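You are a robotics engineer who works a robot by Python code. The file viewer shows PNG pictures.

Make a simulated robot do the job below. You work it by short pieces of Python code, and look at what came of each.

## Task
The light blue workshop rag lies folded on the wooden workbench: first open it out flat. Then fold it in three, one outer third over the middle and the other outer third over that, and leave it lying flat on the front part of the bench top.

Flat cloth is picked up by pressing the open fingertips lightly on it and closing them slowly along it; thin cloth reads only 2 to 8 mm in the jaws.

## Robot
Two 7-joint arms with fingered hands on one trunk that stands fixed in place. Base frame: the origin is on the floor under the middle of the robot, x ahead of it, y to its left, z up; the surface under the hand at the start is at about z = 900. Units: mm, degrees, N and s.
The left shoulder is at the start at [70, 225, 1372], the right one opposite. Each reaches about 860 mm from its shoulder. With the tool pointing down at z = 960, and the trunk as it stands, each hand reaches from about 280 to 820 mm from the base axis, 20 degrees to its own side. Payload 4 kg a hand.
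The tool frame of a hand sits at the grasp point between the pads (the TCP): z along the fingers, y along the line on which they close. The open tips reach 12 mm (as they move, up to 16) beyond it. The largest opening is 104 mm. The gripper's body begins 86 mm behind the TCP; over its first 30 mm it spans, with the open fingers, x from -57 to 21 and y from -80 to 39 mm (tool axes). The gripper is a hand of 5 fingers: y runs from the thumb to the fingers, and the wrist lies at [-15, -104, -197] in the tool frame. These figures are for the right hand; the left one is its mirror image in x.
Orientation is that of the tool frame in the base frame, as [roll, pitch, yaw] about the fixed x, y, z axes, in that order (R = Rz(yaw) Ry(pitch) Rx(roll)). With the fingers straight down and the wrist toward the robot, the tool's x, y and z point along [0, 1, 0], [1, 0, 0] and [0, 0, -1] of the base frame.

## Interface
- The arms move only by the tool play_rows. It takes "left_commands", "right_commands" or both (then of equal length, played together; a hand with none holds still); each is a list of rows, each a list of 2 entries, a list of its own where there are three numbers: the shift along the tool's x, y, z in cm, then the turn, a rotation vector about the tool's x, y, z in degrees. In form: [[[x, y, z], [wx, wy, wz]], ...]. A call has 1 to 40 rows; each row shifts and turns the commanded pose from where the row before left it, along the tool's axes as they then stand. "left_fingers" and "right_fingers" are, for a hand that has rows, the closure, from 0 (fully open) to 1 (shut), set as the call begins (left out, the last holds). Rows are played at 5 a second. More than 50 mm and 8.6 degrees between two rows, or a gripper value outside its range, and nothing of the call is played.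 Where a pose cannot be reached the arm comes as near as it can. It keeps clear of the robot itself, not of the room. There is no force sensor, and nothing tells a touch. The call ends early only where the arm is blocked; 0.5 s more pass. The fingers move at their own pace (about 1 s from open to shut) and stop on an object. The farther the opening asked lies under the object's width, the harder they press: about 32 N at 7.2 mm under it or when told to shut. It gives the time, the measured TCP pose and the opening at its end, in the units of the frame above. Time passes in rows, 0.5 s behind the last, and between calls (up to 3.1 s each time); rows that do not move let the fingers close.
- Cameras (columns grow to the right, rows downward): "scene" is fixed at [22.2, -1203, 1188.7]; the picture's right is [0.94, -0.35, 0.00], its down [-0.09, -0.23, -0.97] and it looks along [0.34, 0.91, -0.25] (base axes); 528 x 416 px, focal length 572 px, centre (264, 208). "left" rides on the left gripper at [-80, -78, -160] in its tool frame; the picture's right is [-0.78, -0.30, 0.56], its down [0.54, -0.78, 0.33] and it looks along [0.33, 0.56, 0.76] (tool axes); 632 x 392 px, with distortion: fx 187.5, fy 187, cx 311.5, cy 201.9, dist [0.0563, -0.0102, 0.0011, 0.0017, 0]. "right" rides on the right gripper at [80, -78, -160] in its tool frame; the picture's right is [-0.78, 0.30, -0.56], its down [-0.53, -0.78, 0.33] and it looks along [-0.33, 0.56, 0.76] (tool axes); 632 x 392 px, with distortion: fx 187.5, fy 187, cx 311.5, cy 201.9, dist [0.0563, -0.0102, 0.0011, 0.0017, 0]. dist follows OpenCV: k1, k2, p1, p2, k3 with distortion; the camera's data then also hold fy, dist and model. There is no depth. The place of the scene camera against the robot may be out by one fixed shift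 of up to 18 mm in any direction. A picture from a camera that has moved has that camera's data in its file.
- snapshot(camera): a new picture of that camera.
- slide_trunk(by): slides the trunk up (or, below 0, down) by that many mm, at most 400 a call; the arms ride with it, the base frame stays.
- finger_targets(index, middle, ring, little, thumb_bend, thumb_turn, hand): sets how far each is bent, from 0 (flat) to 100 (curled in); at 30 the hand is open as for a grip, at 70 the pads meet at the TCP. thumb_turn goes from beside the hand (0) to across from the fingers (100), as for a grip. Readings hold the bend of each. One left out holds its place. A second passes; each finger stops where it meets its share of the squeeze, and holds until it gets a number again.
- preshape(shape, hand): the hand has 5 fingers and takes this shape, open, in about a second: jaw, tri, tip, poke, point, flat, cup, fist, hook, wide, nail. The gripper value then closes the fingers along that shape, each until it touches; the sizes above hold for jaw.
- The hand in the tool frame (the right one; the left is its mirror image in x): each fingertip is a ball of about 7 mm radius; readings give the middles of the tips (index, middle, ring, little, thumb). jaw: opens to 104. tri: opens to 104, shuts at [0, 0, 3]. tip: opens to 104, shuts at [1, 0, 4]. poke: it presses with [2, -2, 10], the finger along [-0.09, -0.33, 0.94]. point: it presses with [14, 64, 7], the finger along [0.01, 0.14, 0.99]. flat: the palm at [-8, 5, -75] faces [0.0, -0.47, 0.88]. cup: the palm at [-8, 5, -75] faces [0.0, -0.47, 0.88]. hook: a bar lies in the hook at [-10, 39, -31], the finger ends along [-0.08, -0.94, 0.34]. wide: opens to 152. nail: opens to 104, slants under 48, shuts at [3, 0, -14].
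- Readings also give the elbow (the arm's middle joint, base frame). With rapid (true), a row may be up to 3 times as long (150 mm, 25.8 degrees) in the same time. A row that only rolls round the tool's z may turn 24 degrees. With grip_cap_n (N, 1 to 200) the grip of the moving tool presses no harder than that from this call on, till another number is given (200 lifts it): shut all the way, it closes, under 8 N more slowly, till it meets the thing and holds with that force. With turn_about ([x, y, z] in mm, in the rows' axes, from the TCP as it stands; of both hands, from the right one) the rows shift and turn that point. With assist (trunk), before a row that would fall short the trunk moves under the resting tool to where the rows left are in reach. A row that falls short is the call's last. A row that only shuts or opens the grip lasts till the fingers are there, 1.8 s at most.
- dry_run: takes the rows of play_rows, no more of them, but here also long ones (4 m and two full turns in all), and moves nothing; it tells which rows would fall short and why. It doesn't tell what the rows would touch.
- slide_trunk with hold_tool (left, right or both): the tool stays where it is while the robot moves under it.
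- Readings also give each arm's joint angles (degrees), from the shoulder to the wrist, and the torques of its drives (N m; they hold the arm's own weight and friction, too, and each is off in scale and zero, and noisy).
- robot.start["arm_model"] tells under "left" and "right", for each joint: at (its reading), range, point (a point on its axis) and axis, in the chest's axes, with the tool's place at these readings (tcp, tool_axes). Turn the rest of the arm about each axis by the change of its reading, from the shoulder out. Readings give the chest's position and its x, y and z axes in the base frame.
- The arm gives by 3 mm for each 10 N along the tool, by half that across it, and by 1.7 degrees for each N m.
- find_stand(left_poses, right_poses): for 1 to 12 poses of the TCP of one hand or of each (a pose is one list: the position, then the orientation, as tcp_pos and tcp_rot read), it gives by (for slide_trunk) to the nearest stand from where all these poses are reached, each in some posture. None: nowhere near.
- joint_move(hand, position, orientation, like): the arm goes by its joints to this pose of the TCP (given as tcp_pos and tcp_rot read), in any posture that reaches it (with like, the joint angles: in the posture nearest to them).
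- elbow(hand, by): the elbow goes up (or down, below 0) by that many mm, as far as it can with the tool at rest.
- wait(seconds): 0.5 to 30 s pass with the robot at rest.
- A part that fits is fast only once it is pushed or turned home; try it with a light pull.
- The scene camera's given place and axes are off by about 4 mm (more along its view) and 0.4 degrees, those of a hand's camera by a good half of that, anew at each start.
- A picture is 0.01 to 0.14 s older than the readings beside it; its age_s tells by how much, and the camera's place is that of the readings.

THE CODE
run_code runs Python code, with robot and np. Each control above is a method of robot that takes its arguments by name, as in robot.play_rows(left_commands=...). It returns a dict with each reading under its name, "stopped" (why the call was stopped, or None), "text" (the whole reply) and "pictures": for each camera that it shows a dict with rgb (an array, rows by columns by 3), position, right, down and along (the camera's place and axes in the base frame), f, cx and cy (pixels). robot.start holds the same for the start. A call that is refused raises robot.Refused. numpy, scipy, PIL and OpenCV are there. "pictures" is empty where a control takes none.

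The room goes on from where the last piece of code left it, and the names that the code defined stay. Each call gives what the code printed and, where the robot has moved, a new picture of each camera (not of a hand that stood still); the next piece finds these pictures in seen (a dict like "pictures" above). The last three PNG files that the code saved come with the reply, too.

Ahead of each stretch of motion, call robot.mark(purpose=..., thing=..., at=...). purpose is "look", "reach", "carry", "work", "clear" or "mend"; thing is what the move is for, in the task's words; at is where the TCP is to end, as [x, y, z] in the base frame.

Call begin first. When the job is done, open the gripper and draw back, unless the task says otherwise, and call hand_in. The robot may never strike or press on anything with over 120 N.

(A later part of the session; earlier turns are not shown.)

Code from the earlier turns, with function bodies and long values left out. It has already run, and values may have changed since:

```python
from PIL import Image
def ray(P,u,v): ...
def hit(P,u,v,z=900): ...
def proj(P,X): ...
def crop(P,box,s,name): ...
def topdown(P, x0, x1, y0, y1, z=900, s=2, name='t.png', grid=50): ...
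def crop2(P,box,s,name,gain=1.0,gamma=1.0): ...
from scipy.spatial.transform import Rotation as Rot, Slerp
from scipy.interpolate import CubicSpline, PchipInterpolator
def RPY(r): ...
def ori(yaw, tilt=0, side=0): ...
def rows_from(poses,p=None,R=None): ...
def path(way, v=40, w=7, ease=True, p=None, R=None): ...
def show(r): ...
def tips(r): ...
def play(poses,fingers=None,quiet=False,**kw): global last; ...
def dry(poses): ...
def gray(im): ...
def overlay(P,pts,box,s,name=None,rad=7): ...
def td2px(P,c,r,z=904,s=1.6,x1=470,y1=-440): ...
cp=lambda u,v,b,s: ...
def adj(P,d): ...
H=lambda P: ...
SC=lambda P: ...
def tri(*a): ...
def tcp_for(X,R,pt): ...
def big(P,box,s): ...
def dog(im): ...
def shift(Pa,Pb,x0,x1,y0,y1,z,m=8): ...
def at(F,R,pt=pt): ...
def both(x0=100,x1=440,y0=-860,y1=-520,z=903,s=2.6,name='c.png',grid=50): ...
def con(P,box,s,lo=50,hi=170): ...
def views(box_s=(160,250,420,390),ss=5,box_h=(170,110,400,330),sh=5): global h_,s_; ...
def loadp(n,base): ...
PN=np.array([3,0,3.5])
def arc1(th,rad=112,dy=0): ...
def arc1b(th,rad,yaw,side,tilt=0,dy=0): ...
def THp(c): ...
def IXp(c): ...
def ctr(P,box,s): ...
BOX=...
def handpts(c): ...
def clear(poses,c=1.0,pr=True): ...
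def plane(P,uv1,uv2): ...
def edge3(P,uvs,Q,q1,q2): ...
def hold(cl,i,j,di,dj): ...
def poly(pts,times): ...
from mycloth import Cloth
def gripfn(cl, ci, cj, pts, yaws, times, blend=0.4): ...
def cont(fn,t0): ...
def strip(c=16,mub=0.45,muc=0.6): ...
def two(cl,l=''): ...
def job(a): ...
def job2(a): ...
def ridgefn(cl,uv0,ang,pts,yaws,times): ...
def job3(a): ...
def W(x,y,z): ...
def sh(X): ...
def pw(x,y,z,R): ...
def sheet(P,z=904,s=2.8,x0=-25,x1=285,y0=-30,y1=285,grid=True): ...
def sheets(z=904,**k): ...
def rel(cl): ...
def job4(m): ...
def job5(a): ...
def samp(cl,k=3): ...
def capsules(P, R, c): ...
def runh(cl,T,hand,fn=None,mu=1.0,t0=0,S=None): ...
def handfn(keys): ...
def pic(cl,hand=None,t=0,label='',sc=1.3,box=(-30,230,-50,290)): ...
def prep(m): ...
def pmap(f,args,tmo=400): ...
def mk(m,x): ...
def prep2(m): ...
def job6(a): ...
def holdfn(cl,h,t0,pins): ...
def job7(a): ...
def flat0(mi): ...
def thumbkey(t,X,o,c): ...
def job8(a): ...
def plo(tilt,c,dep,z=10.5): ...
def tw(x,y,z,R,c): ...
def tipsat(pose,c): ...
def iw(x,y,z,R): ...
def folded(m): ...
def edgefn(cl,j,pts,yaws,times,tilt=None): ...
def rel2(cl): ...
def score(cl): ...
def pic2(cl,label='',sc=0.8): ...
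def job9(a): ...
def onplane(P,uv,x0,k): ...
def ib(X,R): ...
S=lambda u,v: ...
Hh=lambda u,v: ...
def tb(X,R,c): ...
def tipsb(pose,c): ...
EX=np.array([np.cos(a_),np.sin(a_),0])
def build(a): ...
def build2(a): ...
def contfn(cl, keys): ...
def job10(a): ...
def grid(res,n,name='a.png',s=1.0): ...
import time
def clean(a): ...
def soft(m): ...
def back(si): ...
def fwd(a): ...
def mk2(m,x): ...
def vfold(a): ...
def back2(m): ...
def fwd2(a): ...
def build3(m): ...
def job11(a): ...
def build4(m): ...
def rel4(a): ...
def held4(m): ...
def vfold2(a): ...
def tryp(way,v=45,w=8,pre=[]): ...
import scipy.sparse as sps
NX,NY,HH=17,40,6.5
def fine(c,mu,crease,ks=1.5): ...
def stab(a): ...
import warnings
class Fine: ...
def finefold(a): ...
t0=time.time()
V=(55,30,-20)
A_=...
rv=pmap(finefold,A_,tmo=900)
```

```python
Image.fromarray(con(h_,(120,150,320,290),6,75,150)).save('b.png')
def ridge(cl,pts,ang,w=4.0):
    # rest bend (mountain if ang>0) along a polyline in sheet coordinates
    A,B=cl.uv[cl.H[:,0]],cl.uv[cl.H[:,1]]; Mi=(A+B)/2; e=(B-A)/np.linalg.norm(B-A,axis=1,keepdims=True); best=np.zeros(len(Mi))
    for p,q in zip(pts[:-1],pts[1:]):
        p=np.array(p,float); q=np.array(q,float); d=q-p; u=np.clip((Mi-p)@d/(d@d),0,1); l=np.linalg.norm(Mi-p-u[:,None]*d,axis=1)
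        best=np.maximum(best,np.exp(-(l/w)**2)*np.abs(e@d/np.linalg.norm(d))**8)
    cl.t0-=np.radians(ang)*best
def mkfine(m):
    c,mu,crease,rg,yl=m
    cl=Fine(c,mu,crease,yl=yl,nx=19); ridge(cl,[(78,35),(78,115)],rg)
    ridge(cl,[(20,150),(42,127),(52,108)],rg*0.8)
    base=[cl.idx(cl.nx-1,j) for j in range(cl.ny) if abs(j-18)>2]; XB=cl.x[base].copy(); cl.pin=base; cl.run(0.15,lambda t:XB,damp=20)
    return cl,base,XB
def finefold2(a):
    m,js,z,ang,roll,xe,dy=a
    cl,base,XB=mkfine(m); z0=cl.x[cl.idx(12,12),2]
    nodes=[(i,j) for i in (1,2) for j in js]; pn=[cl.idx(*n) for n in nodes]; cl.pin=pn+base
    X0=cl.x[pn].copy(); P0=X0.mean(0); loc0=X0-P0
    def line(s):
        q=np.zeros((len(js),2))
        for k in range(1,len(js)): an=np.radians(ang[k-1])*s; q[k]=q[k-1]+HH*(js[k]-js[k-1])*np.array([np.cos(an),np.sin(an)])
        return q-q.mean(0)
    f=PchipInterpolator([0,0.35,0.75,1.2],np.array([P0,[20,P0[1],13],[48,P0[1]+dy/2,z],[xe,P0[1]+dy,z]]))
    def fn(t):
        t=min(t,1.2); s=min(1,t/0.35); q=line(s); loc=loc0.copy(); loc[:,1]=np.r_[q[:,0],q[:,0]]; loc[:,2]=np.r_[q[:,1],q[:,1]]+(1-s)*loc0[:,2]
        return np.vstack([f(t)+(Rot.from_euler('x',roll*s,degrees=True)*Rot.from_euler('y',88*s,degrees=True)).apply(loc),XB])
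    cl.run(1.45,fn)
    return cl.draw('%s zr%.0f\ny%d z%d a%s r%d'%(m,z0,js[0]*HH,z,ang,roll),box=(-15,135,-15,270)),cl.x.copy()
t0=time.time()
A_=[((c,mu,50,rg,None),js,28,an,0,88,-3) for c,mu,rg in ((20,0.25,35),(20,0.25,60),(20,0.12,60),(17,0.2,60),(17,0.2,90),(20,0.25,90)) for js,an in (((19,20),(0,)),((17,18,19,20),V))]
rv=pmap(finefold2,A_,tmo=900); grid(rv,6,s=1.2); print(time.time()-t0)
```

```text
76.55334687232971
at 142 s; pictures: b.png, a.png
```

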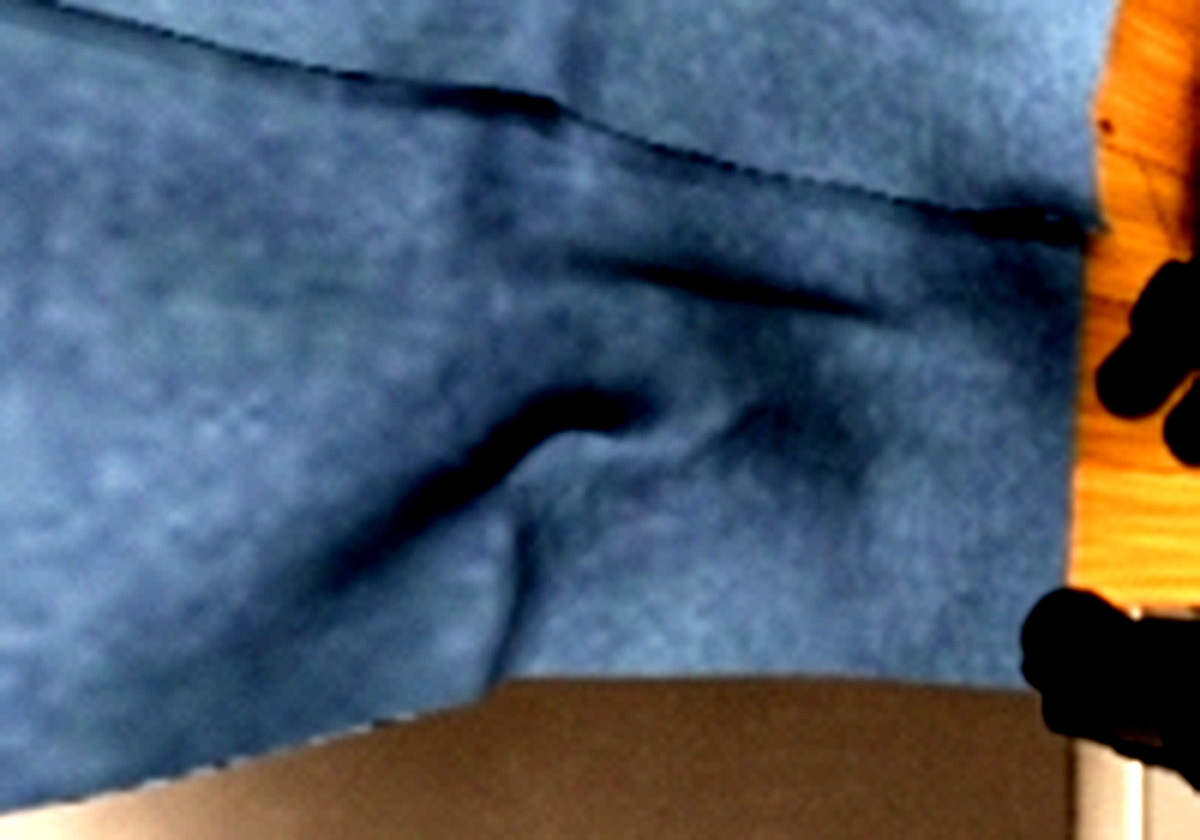

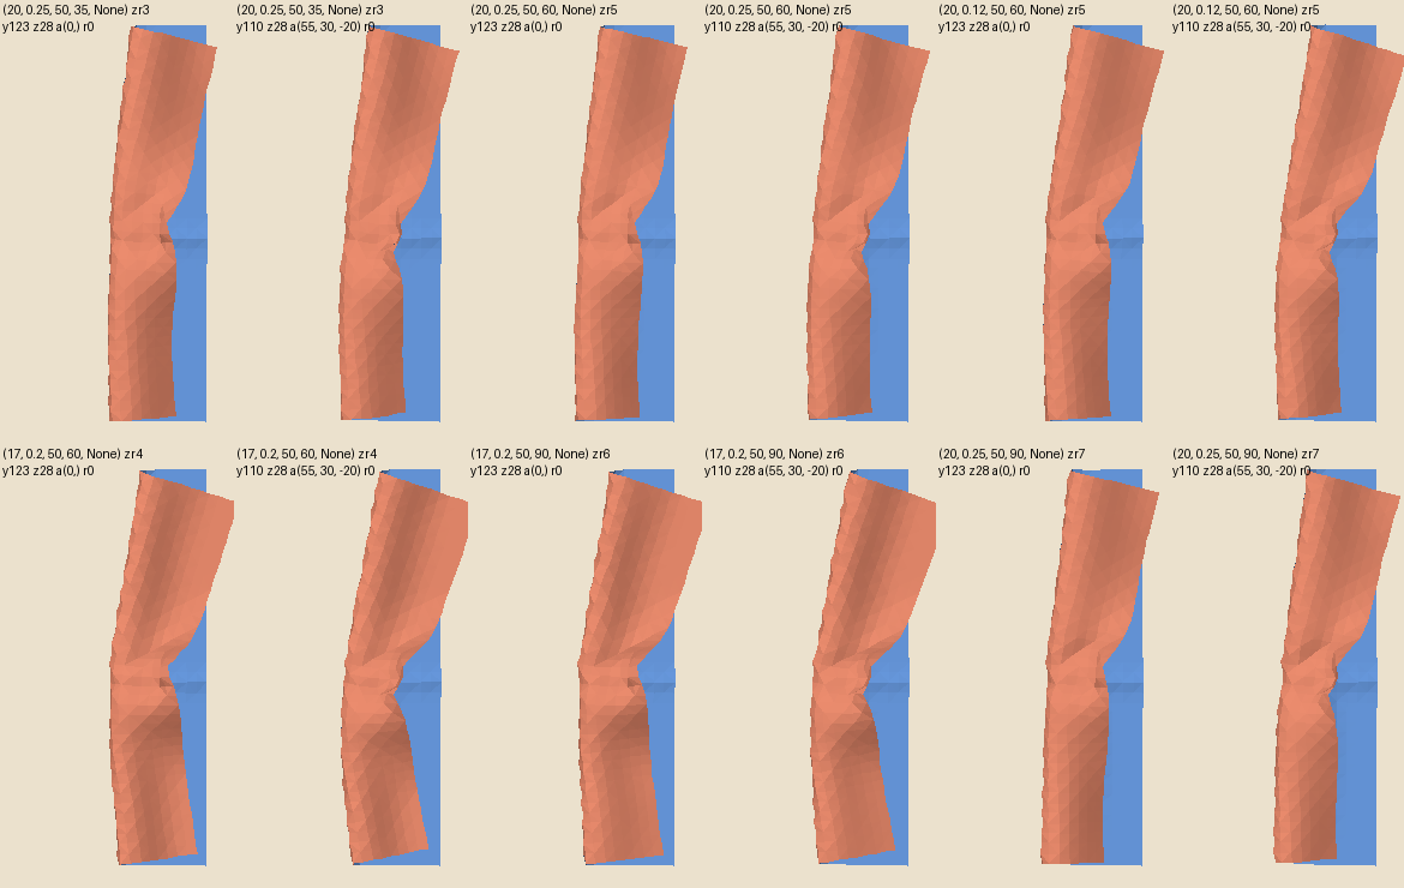

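```python
RS=Rot.from_euler('z',-2.2,degrees=True)
def caps2(P,R,g):
    # g: tool-y of index,middle,ring,little tips and thumb (positive numbers)
    Rs=RS*R; f=lambda q:P+Rs.apply(np.array(q,float)-PN); o=[]
    o.append((f((0,-g[4],3)),f((0,-g[4]-8,-17)),7.2)); o.append((f((0,-g[4]-8,-17)),f((0,-g[4]*0.5-28,-42)),9))
    for (x,z),y in zip(((6,4),(-11,4),(-28,0),(-42,-12)),g):
        o.append((f((x,y,z)),f((x,y+11,z-17)),7.0)); o.append((f((x,y+11,z-17)),f((x,y*0.7+22,z-40)),8))
    return o
def handfold(a):
    m,name,jp,keys,g0,g1,ip=a
    # keys: (t,x,y,z,yaw,tilt,side); the pinch takes the cloth at node row ip..ip+1, column jp..jp+1
    cl,base,XB=mkfine(m); K=np.array(keys,float); f=PchipInterpolator(K[:,0],K[:,1:]); T=K[-1,0]; t1=K[1,0]
    pn=[cl.idx(i,j) for i in (ip,ip+1) for j in (jp,jp+1)]; cl.pin=pn+base
    X0=cl.x[pn].copy(); P0=X0.mean(0); loc0=X0-P0
    q1=f(t1); R1_=RS*ori(*q1[3:]); ny_=R1_.apply([0,1,0]); ny_=ny_*np.sign(ny_[0]); pit=88+np.degrees(np.arcsin(-ny_[2]))
    def st(t): q=f(min(t,T)); return q[:3],ori(*q[3:])
    def fn(t):
        P,R=st(t); s=min(1,t/t1); s=s*s*(3-2*s)
        if t<t1: return np.vstack([P0+(q1[:3]-P0)*s+Rot.from_euler('y',pit*s,degrees=True).apply(loc0),XB])
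        return np.vstack([P+(RS*R*R1_.inv()*Rot.from_euler('y',pit,degrees=True)).apply(loc0),XB])
    def cps(t):
        P,R=st(t); s=min(1,t/t1); return caps2(P,R,np.array(g0)+(np.array(g1)-np.array(g0))*s)
    o=[]; t=0
    for s in list(K[2:-1,0])[-2:]+[T+0.2]:
        cl.run(s-t,cont(fn,t),cont(cps,t)); t=s; o.append(cl.draw('%s\n%s'%(name,m[:4]),sc=1.0,box=(-15,150 if K[-1,1]<100 else 200,-15,270)))
    return np.hstack(o),cl.x.copy()
old=[(0,26,127,11,69,4,-14),(0.35,25,127,12,69,4,-14),(0.8,50,126,26,80,0,-14),(1.3,88,126,28,93,-2,-14)]
old2=[(0,26,127,11,93,4,-14),(0.35,23,127,20,93,-2,-14),(0.8,46,121,20,110,-4,-14),(1.3,88,122,23,110,-4,-14)]
t0=time.time()
A_=[(m,n,19,k,g0,g1,1) for m in ((20,0.25,50,0,None),(20,0.25,50,50,None),(18,0.15,50,50,0.4)) for n,k,g0,g1 in (('old',old,(8,30,30,30,36),(7,1,25,25,8)),('old2',old2,(8,30,30,30,36),(8,27,27,27,8)))]
rv=pmap(handfold,A_,tmo=900); grid(rv,3,s=1.6); print(time.time()-t0)
```

```text
56.015267848968506
at 142 s; pictures: a.png
```

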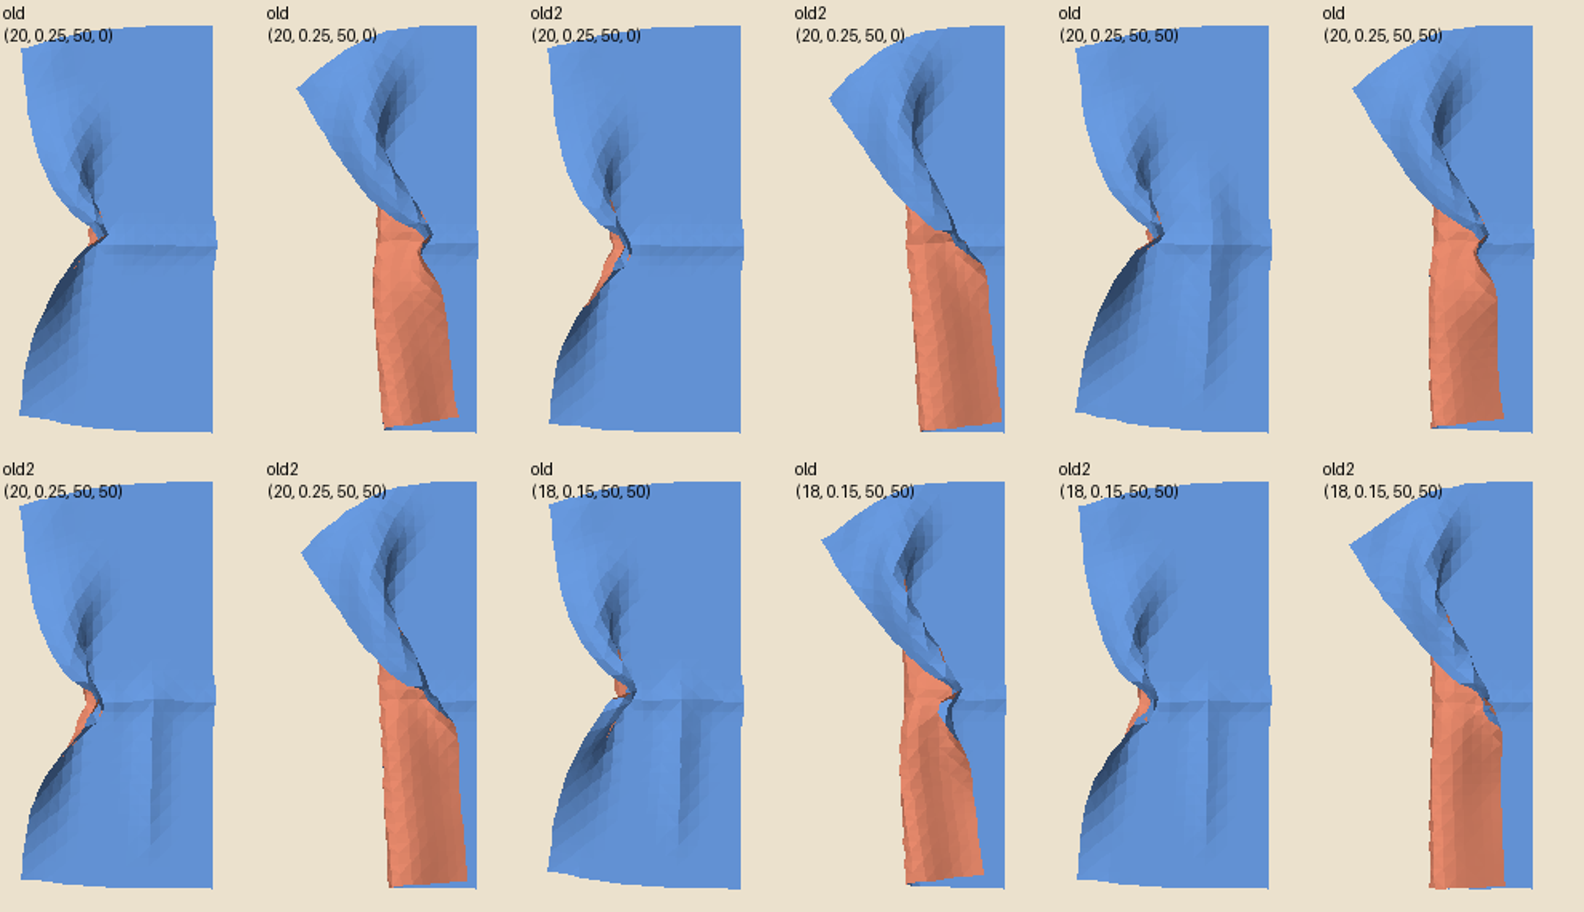

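```python
Image.fromarray(con(s_,(125,300,235,416),10,40,170)).save('a.png')
Image.fromarray(con(h_,(0,200,330,330),5,50,170)).save('b.png')
print(sh(h_['position']).round(), BOX)
print([ (y,round(float((110.5-W(0,y,0)[0])/EX[0]),1)) for y in (0,60,100,140,250)])
```

```text
[ 26. 184. 184.] {'gauge': ([460, -592, 1098], [525, -508, 1195]), 'lever': ([428, -572, 1012], [505, -526, 1028]), 'granite': ([420, -627, 900], [640, -465, 952]), 'tray': ([180, -1050, 900], [280, -880, 943]), 'cyl': ([305, -464, 900], [338, -430, 930]), 'stamp': ([185, -365, 900], [235, -310, 985]), 'demag': ([518, -930, 900], [700, -725, 990])}
[(0, 13.5), (60, 15.8), (100, 17.4), (140, 18.9), (250, 23.1)]
at 142 s; pictures: a.png, b.png
```

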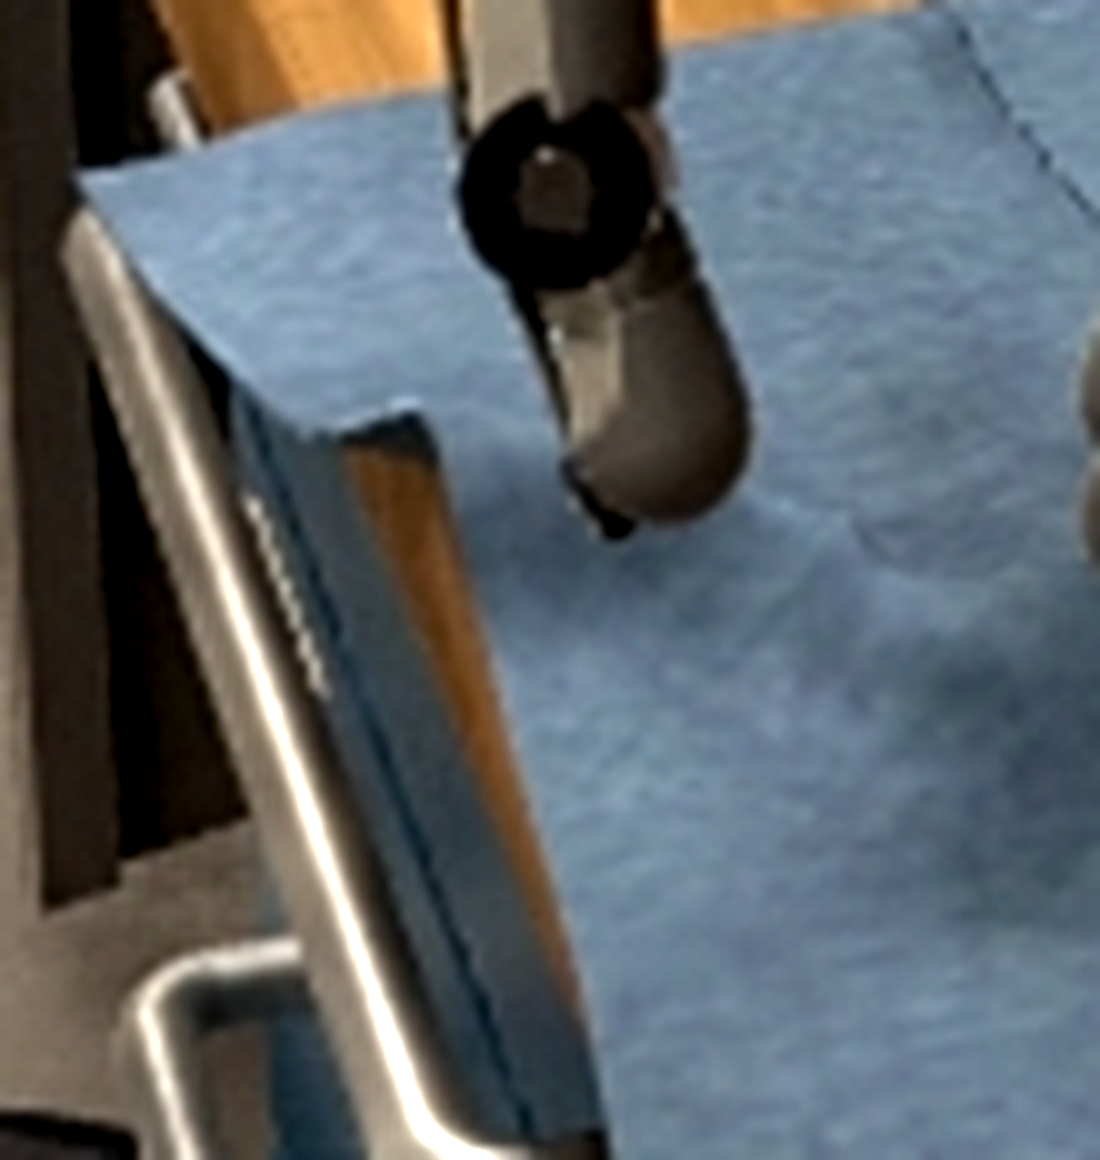

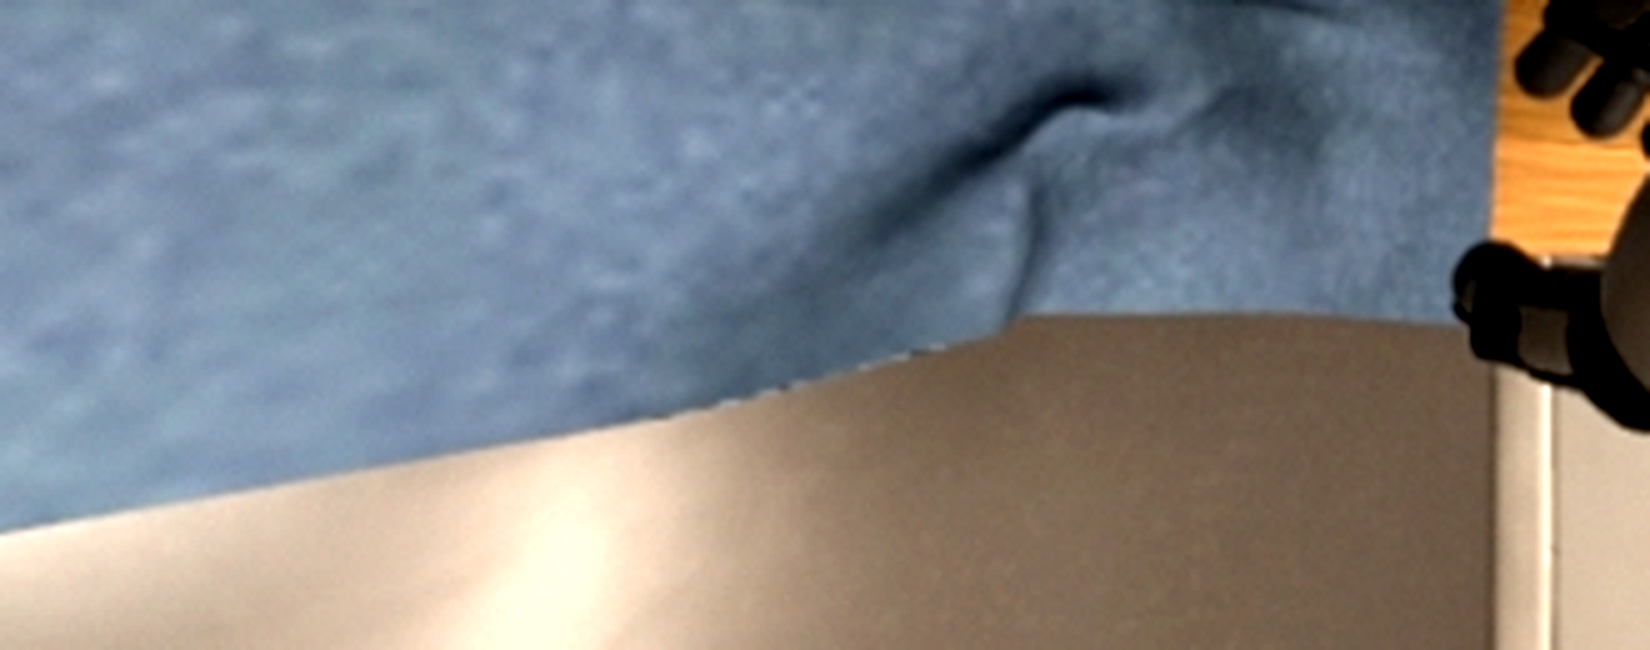

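```python
es=[cp(*q,(125,300),10) for q in [(76,178),(130,255),(200,345),(260,405),(305,436),(350,425),(410,405),(432,435),(445,480),(470,570),(510,720),(560,900),(600,1090),(612,1160)]]
eh=[cp(*q,(0,200),5) for q in [(0,533),(300,478),(600,425),(780,388),(900,357),(1000,333),(1022,315),(1100,316),(1200,314),(1300,316),(1400,322),(1455,325)]]
esd=np.vstack([np.linspace(es[i],es[i+1],14) for i in range(len(es)-1)])
for q in eh:
    c=[tri((s_,u),(h_,q)) for u in esd]; e=np.array([r[1][0]+r[1][1] for r in c])
    ks=[k for k in range(1,len(e)-1) if e[k]<=e[k-1] and e[k]<=e[k+1] and e[k]<2.5]
    print([(sh(c[k][0]).round().tolist(),round(e[k],1)) for k in ks][:3], sh(hit(h_,*q,z=903)).round())
print(sh(hit(h_,*cp(1520,257,(0,200),5),z=902)).round(1))
for q in [(850,515),(760,500),(950,620)]: print([sh(hit(s_,*cp(*q,(125,300),10),z=z)).round().tolist() for z in (904,910,916)])
for q in [(1085,112),(1020,160),(900,250),(1150,125)]: print(sh(hit(h_,*cp(*q,(0,200),5),z=910)).round())
```

```text
[([1.0, 206.0, -2.0], np.float64(0.0)), ([2.0, 206.0, -5.0], np.float64(2.0))] [  2. 206.   1.]
[([3.0, 189.0, 0.0], np.float64(0.2)), ([3.0, 189.0, -0.0], np.float64(0.2))] [  3. 189.   1.]
[([4.0, 166.0, 5.0], np.float64(0.2)), ([4.0, 166.0, 4.0], np.float64(0.2)), ([5.0, 166.0, 3.0], np.float64(1.6))] [  4. 166.   1.]
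[([6.0, 151.0, 11.0], np.float64(0.2)), ([7.0, 151.0, 12.0], np.float64(0.2)), ([7.0, 150.0, 12.0], np.float64(0.8))] [  5. 149.   1.]
[([9.0, 139.0, 18.0], np.float64(0.0)), ([10.0, 139.0, 18.0], np.float64(1.6)), ([10.0, 139.0, 17.0], np.float64(2.4))] [  7. 135.   1.]
[([10.0, 129.0, 23.0], np.float64(2.2)), ([10.0, 128.0, 22.0], np.float64(1.6)), ([10.0, 128.0, 21.0], np.float64(1.0))] [  9. 121.   1.]
[([12.0, 124.0, 18.0], np.float64(2.4)), ([12.0, 124.0, 18.0], np.float64(2.4)), ([12.0, 124.0, 17.0], np.float64(2.2))] [ 12. 118.   1.]
[([10.0, 113.0, 19.0], np.float64(2.4)), ([10.0, 112.0, 17.0], np.float64(2.0)), ([10.0, 111.0, 15.0], np.float64(1.6))] [ 10. 105.   1.]
[([9.0, 91.0, 11.0], np.float64(1.2)), ([9.0, 89.0, 6.0], np.float64(0.0)), ([9.0, 83.0, -3.0], np.float64(2.2))] [ 8. 86.  1.]
[([6.0, 67.0, 7.0], np.float64(0.0)), ([6.0, 67.0, 7.0], np.float64(0.0)), ([6.0, 64.0, 2.0], np.float64(0.8))] [ 6. 63.  1.]
[([3.0, 50.0, 18.0], np.float64(1.6)), ([3.0, 48.0, 15.0], np.float64(1.0)), ([2.0, 44.0, 11.0], np.float64(0.4))] [ 1. 36.  1.]
[([1.0, 40.0, 24.0], np.float64(2.4)), ([1.0, 40.0, 24.0], np.float64(2.4)), ([1.0, 38.0, 21.0], np.float64(2.0))] [-1. 19.  1.]
[13.5 -6.   0. ]
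[[52.0, 131.0, 2.0], [49.0, 120.0, 8.0], [46.0, 110.0, 14.0]]
[[45.0, 137.0, 2.0], [42.0, 126.0, 8.0], [39.0, 116.0, 14.0]]
[[55.0, 108.0, 2.0], [52.0, 97.0, 8.0], [48.0, 87.0, 14.0]]
[ 46. 113.   8.]
[ 38. 123.   8.]
[ 24. 138.   8.]
[ 44. 101.   8.]
at 142 s; pictures: none, as the robot has not moved
```

```python
def _run(s,T,fn=None,caps=None,damp=4):
    dt=s.dt; m=len(s.H)
    def cr(a,b): return np.c_[a[:,1]*b[:,2]-a[:,2]*b[:,1],a[:,2]*b[:,0]-a[:,0]*b[:,2],a[:,0]*b[:,1]-a[:,1]*b[:,0]]
    dot=lambda a,b:np.einsum('ij,ij->i',a,b)
    for it in range(int(round(T/dt))):
        x,v=s.x,s.v
        if it%10==0:
            if fn is not None: pv=(fn((it+10)*dt)-x[s.pin])/(10*dt)
            top=np.clip((x[:,0]-s.uv[:,0]-25)/20,0,1)*(s.uv[:,0]<80); gz=1+top*(2+2.5*np.clip((x[:,0]-95)/6,0,1)); mu=s.mu+top*(0.9-s.mu); xe=13.5+0.038*x[:,1]
            if caps is not None:
                c0=caps(it*dt); c1=caps((it+10)*dt); CP=[]
                for (a,b,r),(a1,b1,_) in zip(c0,c1):
                    e=b-a; u=np.clip((x-a)@e/(e@e),0,1); d=x-(a+u[:,None]*e); l=np.sqrt(dot(d,d)); k=np.where(l<r+2.5)[0]
                    if len(k): CP.append((k,d[k]/l[k,None],(a+u[k,None]*e),((a1-a)*(1-u[k,None])+(b1-b)*u[k,None])/(10*dt),r+1))
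        e=s.D@x; l=np.sqrt(dot(e,e)); u=e/l[:,None]
        f=-(s.DT@(u*(s.k*(l-s.L)+150*dot(s.D@v,u))[:,None]))
        g=s.GG@x; e,a,b=g[:m],g[m:2*m],g[2*m:]; n1=cr(e,a); n2=cr(b,e); e2=dot(e,e); le=np.sqrt(e2)
        th=np.arctan2(dot(cr(n2,n1),e)/le,dot(n1,n2))
        if s.tp is None: s.tp=th
        th=s.tp+(th-s.tp+np.pi)%(2*np.pi)-np.pi
        dth=th-s.t0
        if s.yl: s.t0+=np.sign(dth)*np.maximum(0,np.abs(dth)-s.yl)*dt*8
        M=s.kb*(dth+1.2e-4*(th-s.tp)/dt); s.tp=th
        fa=-(M*le/np.maximum(600,dot(n1,n1)))[:,None]*n1; fb=-(M*le/np.maximum(600,dot(n2,n2)))[:,None]*n2
        fe=-fa*(dot(a,e)/e2)[:,None]-fb*(dot(b,e)/e2)[:,None]
        f+=s.GT@np.vstack([fe,fa,fb]); f[:,2]-=9810
        v=(v+dt*f)*(1-damp*dt)
        if caps is not None:
            for k,N,Q,vc,r in CP:
                pen=r-dot(x[k]-(Q+vc*(it%10)*dt),N); rv=v[k]-vc; vn=dot(rv,N); jn=np.maximum(0,np.minimum(pen,1.5)*0.1/dt*(pen>0)+np.minimum(pen,0)/dt-vn)
                vt=rv-vn[:,None]*N; st=np.sqrt(dot(vt,vt))+1e-9; v[k]+=jn[:,None]*N-vt*(np.minimum(st,s.muf*jn)/st)[:,None]
        k=np.where((x[:,2]+dt*v[:,2]<gz)&(x[:,0]>xe)&(x[:,2]>-3))[0]
        jn=np.maximum(0,np.minimum((gz[k]-x[k,2])/dt,60)-v[k,2]); v[k,2]+=jn; st=np.hypot(v[k,0],v[k,1])+1e-9; v[k,:2]*=(1-np.minimum(1,mu[k]*jn/st))[:,None]
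        if fn is not None: v[s.pin]=pv
        s.v=v; s.x=x+dt*v
Fine.run=_run; Fine.muf=0.9
def segd(U,pts):
    best=np.full(len(U),1e9)
    for p,q in zip(pts[:-1],pts[1:]):
        p=np.array(p,float); d=np.array(q,float)-p; u=np.clip((U-p)@d/(d@d),0,1); best=np.minimum(best,np.linalg.norm(U-p-u[:,None]*d,axis=1))
    return best
def mknow(m):
    c,mu,gain,yl=m
    cl=Fine(c,mu,0,yl=None,nx=20); U=cl.uv; u,v=U.T
    z=20*np.exp(-((v-134)/np.where(v<134,11,24))**2)*np.clip(1-u/48,0,1)
    z=np.maximum(z,8*np.exp(-(segd(U,[(18,148),(34,127),(45,115),(44,100)])/8)**2))
    z=np.maximum(z,4*np.exp(-(segd(U,[(76,45),(76,108)])/8)**2)); z=np.maximum(z,4*np.exp(-(segd(U,[(70,120),(130,120)])/9)**2))
    cl.x[:,2]+=z; x0=cl.x.copy(); cl.run(cl.dt); cl.t0=cl.tp*gain; cl.x=x0; cl.v*=0
    cl.pin=[cl.idx(cl.nx-1,j) for j in (0,6,12,26,32,39)]; XB=cl.x[cl.pin].copy(); cl.run(0.25,lambda t:XB,damp=15); cl.yl=yl
    base=[cl.idx(cl.nx-1,j) for j in range(cl.ny) if abs(j-18)>2]; cl.pin=base
    return cl,base,cl.x[base].copy()
def tst(m):
    cl,_,_=mknow(m); return cl.draw(str(m)),cl.x[[cl.idx(0,j) for j in (0,5,10,14,17,19,20,21,23,25,29,32,39)]].round()
r_=pmap(tst,[(20,0.25,1.3,None),(20,0.25,2.0,None)]); grid(r_,2,s=1.5); print([r[1].tolist() for r in r_])
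```

```text
[[[2.0, 2.0, -9.0], [2.0, 35.0, -8.0], [3.0, 67.0, -8.0], [5.0, 94.0, -8.0], [7.0, 113.0, -9.0], [5.0, 125.0, -5.0], [3.0, 129.0, -0.0], [2.0, 135.0, 1.0], [2.0, 147.0, -4.0], [4.0, 160.0, -9.0], [4.0, 186.0, -12.0], [4.0, 206.0, -13.0], [4.0, 251.0, -14.0]], [[1.0, 5.0, -8.0], [3.0, 38.0, -7.0], [4.0, 70.0, -5.0], [6.0, 96.0, -3.0], [8.0, 116.0, -4.0], [7.0, 126.0, 1.0], [5.0, 128.0, 7.0], [4.0, 134.0, 9.0], [3.0, 145.0, 2.0], [3.0, 157.0, -5.0], [3.0, 184.0, -9.0], [3.0, 203.0, -11.0], [4.0, 249.0, -15.0]]]
at 142 s; pictures: a.png
```

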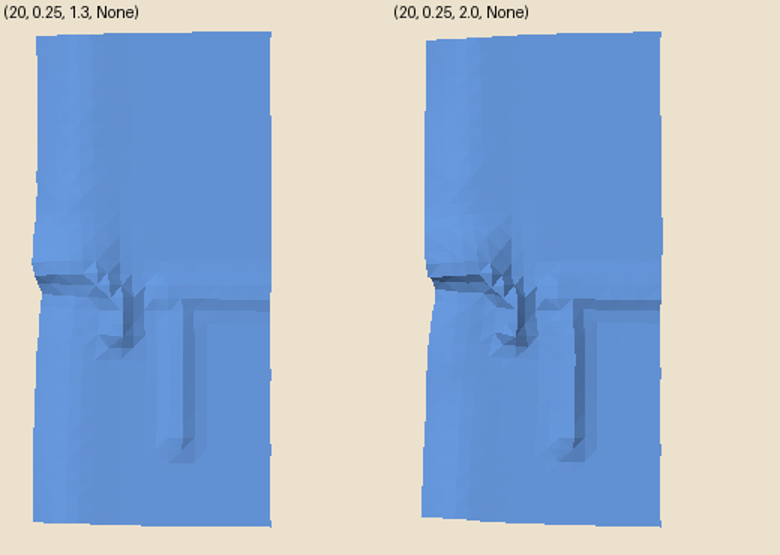

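```python
import types
co=_run.__code__; Fine.run=types.FunctionType(co.replace(co_consts=tuple(5.0 if c==13.5 else (0.03 if c==0.038 else c) for c in co.co_consts)),globals(),'run',_run.__defaults__)
CACHE={}
def getnow(m):
    import copy
    if m not in CACHE: CACHE[m]=mknow(m)
    return copy.deepcopy(CACHE[m])
MA=(20,0.25,2.0,None); MB=(18,0.17,2.0,0.55)
for m in (MA,MB): cl,_,_=getnow(m); print(cl.x[[cl.idx(0,j) for j in (0,5,10,14,17,19,20,21,23,25,29,32,39)]].round().tolist())
def sim(a):
    m,name,keys,tp,snaps,trel=a
    # keys: t,x,y,z,yaw,tilt,side, g(index,middle,ring,little,thumb)
    cl,base,XB=getnow(m); K=np.array(keys,float); f=PchipInterpolator(K[:,0],K[:,1:]); T=K[-1,0]
    def st(t): q=f(min(t,T)); return q[:3],ori(*q[3:6]),q[6:]
    cps=lambda t:caps2(*st(t)); o=[]; t=0; fn=lambda t:XB; info=''
    for s in sorted(set(list(snaps)+[tp]+([trel] if trel else []))):
        cl.run(s-t,cont(fn,t),cont(cps,t)); t=s
        if s==tp:
            P,R,g=st(t); Rs=RS*R; Q=P+Rs.apply([0,(g[0]-g[4])/2,-1]); dd=np.linalg.norm(cl.x-Q,axis=1); pn=list(np.argsort(dd)[:3]); loc=Rs.inv().apply(cl.x[pn]-P); cl.pin=pn+base
            info='u%.0f v%.0f d%.0f'%(*cl.uv[pn].mean(0),dd[pn[0]])
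            def fn(t,loc=loc): P,R,g=st(t); return np.vstack([P+(RS*R).apply(loc),XB])
        if s==trel: cl.pin=base; fn=lambda t:XB
        if s in snaps:
            xr=max(125,cl.x[:,0].max()+8)
            o.append(cl.draw('%s c%d\n%s\nC%s\nD%s'%(name,m[0],info,cl.x[0].round().astype(int),cl.x[39].round().astype(int)),sc=0.9,box=(-10,xr,-15,270)))
    return np.hstack(o),cl.x.copy()
def rev(y,z=30,tl=0,gf=(7,9,9,9),xe=90):
    return [(0,24,y,3,-88,-28,9,31,31,31,31,13),(0.2,30,y,6,-88,-20,9,22,22,22,22,9),(0.4,30,y,12,-88,-6,9,17,17,17,17,9),(0.6,29,y,12,-88,-6,9,*gf,8),(1.0,55,y,z-3,-88,tl,9,*gf,8),(1.4,xe,y,z,-88,tl,9,*gf,8)]
def nor(y,z=30,yw=85):
    return [(0,14,y,0,yw,30,-14,22,40,40,40,20),(0.2,22,y,5,yw,18,-14,14,40,40,40,16),(0.4,27,y,11,yw,4,-14,8,40,40,40,16),(0.6,27,y,11,yw,4,-14,7,40,40,40,8),(1.0,55,y,z-3,yw,-2,-14,7,40,40,40,8),(1.4,90,y,z,yw,-2,-14,7,40,40,40,8)]
t0=time.time()
A_=[(m,n,k,0.6,(0.6,1.0,1.6),None) for n,k in (('R95',rev(95)),('R75',rev(75)),('R112',rev(112)),('N95',nor(95)),('N128',nor(128))) for m in (MA,MB)]
rv=pmap(sim,A_,tmo=900); grid(rv,4,s=1.15) if len(rv)%4==0 else grid(rv+[rv[-1]]*(-len(rv)%4),4,s=1.15); print(time.time()-t0)
```

```text
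[[-1.0, 5.0, 1.0], [1.0, 38.0, 1.0], [3.0, 70.0, 1.0], [5.0, 96.0, 0.0], [7.0, 116.0, -1.0], [6.0, 126.0, 5.0], [6.0, 128.0, 11.0], [5.0, 134.0, 14.0], [3.0, 145.0, 7.0], [2.0, 157.0, 0.0], [1.0, 184.0, -1.0], [0.0, 204.0, -1.0], [-1.0, 249.0, -4.0]]
[[-1.0, 5.0, 1.0], [1.0, 37.0, 1.0], [3.0, 70.0, 1.0], [5.0, 96.0, 0.0], [7.0, 115.0, -1.0], [6.0, 126.0, 4.0], [5.0, 128.0, 10.0], [5.0, 135.0, 13.0], [3.0, 145.0, 5.0], [2.0, 157.0, -1.0], [1.0, 184.0, -2.0], [0.0, 204.0, -2.0], [-1.0, 249.0, -3.0]]
93.38520240783691
at 142 s; pictures: a.png
```

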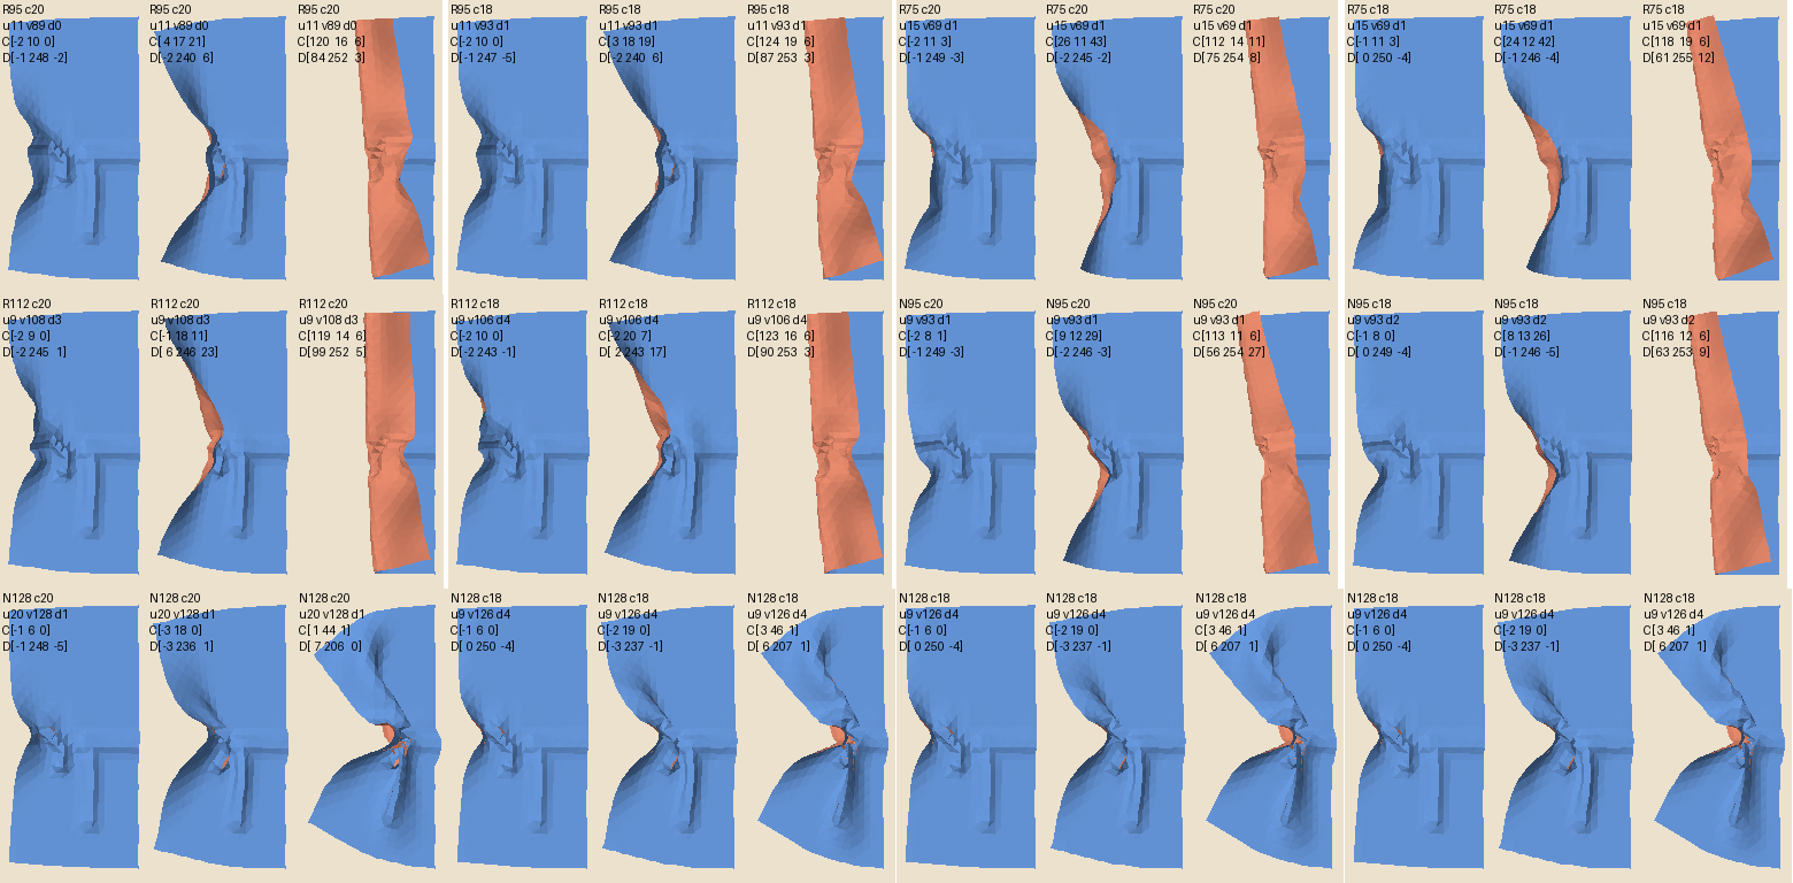

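```python
MC=(20,0.15,2.6,0.4); MD=(16,0.25,2.3,0.5)
for m in (MC,MD): getnow(m)
def revfull(y,z=30,tl=0,gf=(7,9,9,9),xe=154,ze=22):
    return rev(y,z,tl,gf)+[(1.7,125,y,z,-88,tl,9,*gf,8),(2.1,xe,y,ze,-88,tl,9,*gf,8),(2.25,xe,y,ze,-88,tl,9,*gf,8),(2.5,xe+6,y,ze+3,-88,tl,9,*gf,30),(2.8,xe+10,y,ze+30,-88,tl,9,*gf,30)]
def norfull(y,z=30,yw=85,xe=154,ze=24):
    return nor(y,z,yw)+[(1.7,125,y,z,yw,-2,-14,7,40,40,40,8),(2.1,xe,y,ze,yw,-2,-14,7,40,40,40,8),(2.25,xe,y,ze,yw,-2,-14,7,40,40,40,8),(2.5,xe,y,ze+3,yw,-2,-14,30,40,40,40,12),(2.8,xe+5,y,ze+30,yw,-2,-14,30,40,40,40,12)]
t0=time.time()
A_=[(m,n,k,0.6,(1.4,2.25,3.0),2.25) for n,k in (('R90',revfull(90)),('R102',revfull(102)),('R112',revfull(112)),('N97',norfull(97))) for m in (MA,MC,MD)]
rv=pmap(sim,A_,tmo=1200); grid(rv,3,s=1.25); print(time.time()-t0)
```

```text
177.62866139411926
at 142 s; pictures: a.png
```

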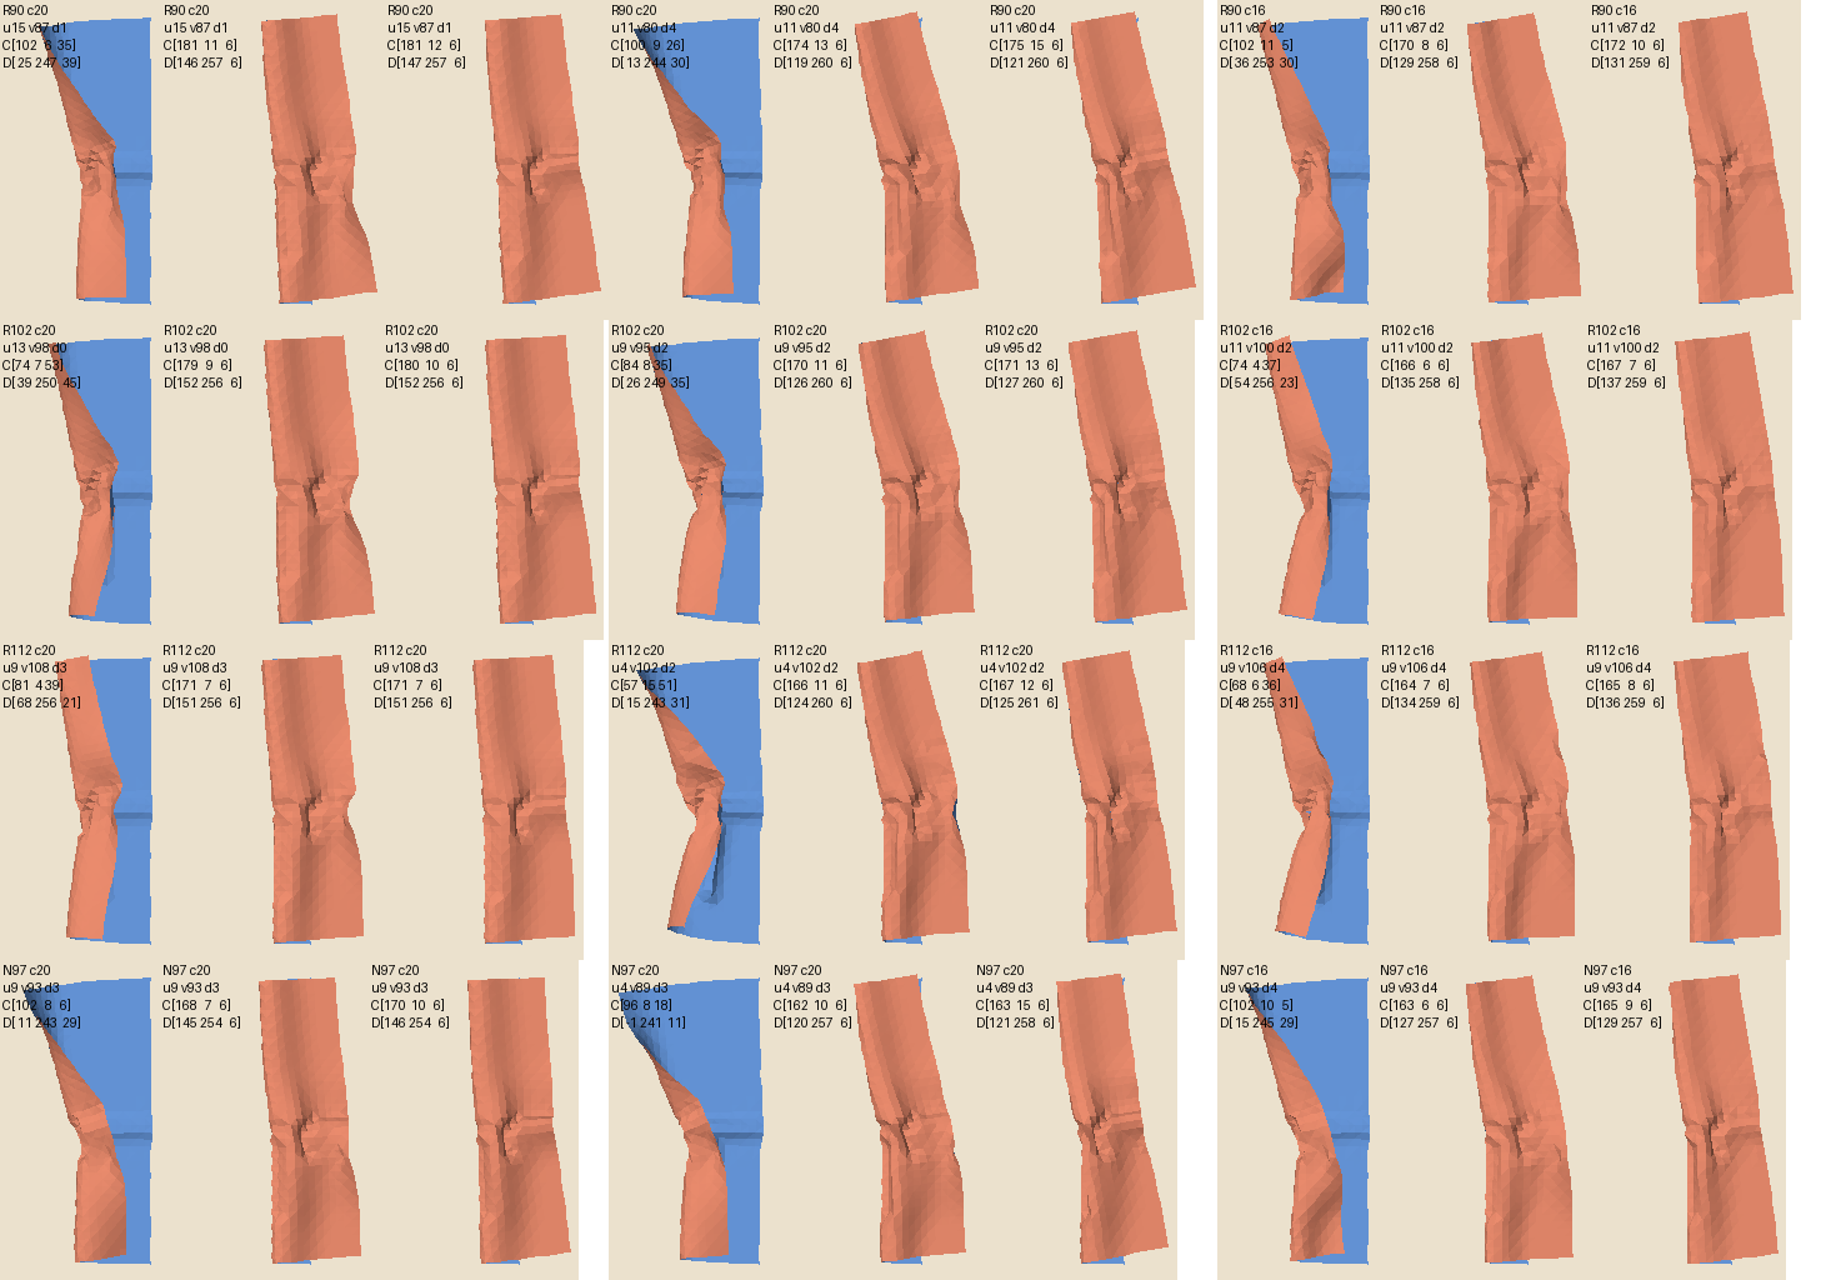

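```python
def rev2(y,dx=0,dz=0,dy=-10,z=30,yw=-88,tl=0,gf=(7,2,2,3),xe=154,ze=22):
    G=(22,22,22,22,22)
    return [(0,18+dx,y,3+dz,-88,-24,9,*G),(0.15,26+dx,y,5+dz,-88,-22,9,*G),(0.35,32+dx,y,13+dz,-88,-8,9,*G),(0.6,29+dx,y,12+dz,-88,-6,9,*gf,8),(1.0,55,y+dy*0.3,z-3,yw,tl,9,*gf,8),(1.4,90,y+dy*0.7,z,yw,tl,9,*gf,8),
            (1.7,125,y+dy,z,yw,tl,9,*gf,8),(2.1,xe,y+dy,ze,-88,tl,9,*gf,8),(2.25,xe,y+dy,ze,-88,tl,9,*gf,8),(2.5,xe+6,y+dy,ze+3,-88,tl,9,*gf,30),(2.8,xe+10,y+dy,ze+30,-88,tl,9,*gf,30)]
t0=time.time()
A_=[(m,n,k,0.6,(0.6,1.4,3.0),2.25) for n,k in (('y102',rev2(102)),('dx+4',rev2(102,4)),('y110 dy-14',rev2(110,2,dy=-14)),('z24 tl10',rev2(104,2,z=24,tl=10,dy=-12))) for m in (MA,MC,MD)]
rv=pmap(sim,A_,tmo=1200); grid(rv,3,s=1.3); print(time.time()-t0)
```

```text
201.15455865859985
at 142 s; pictures: a.png
```

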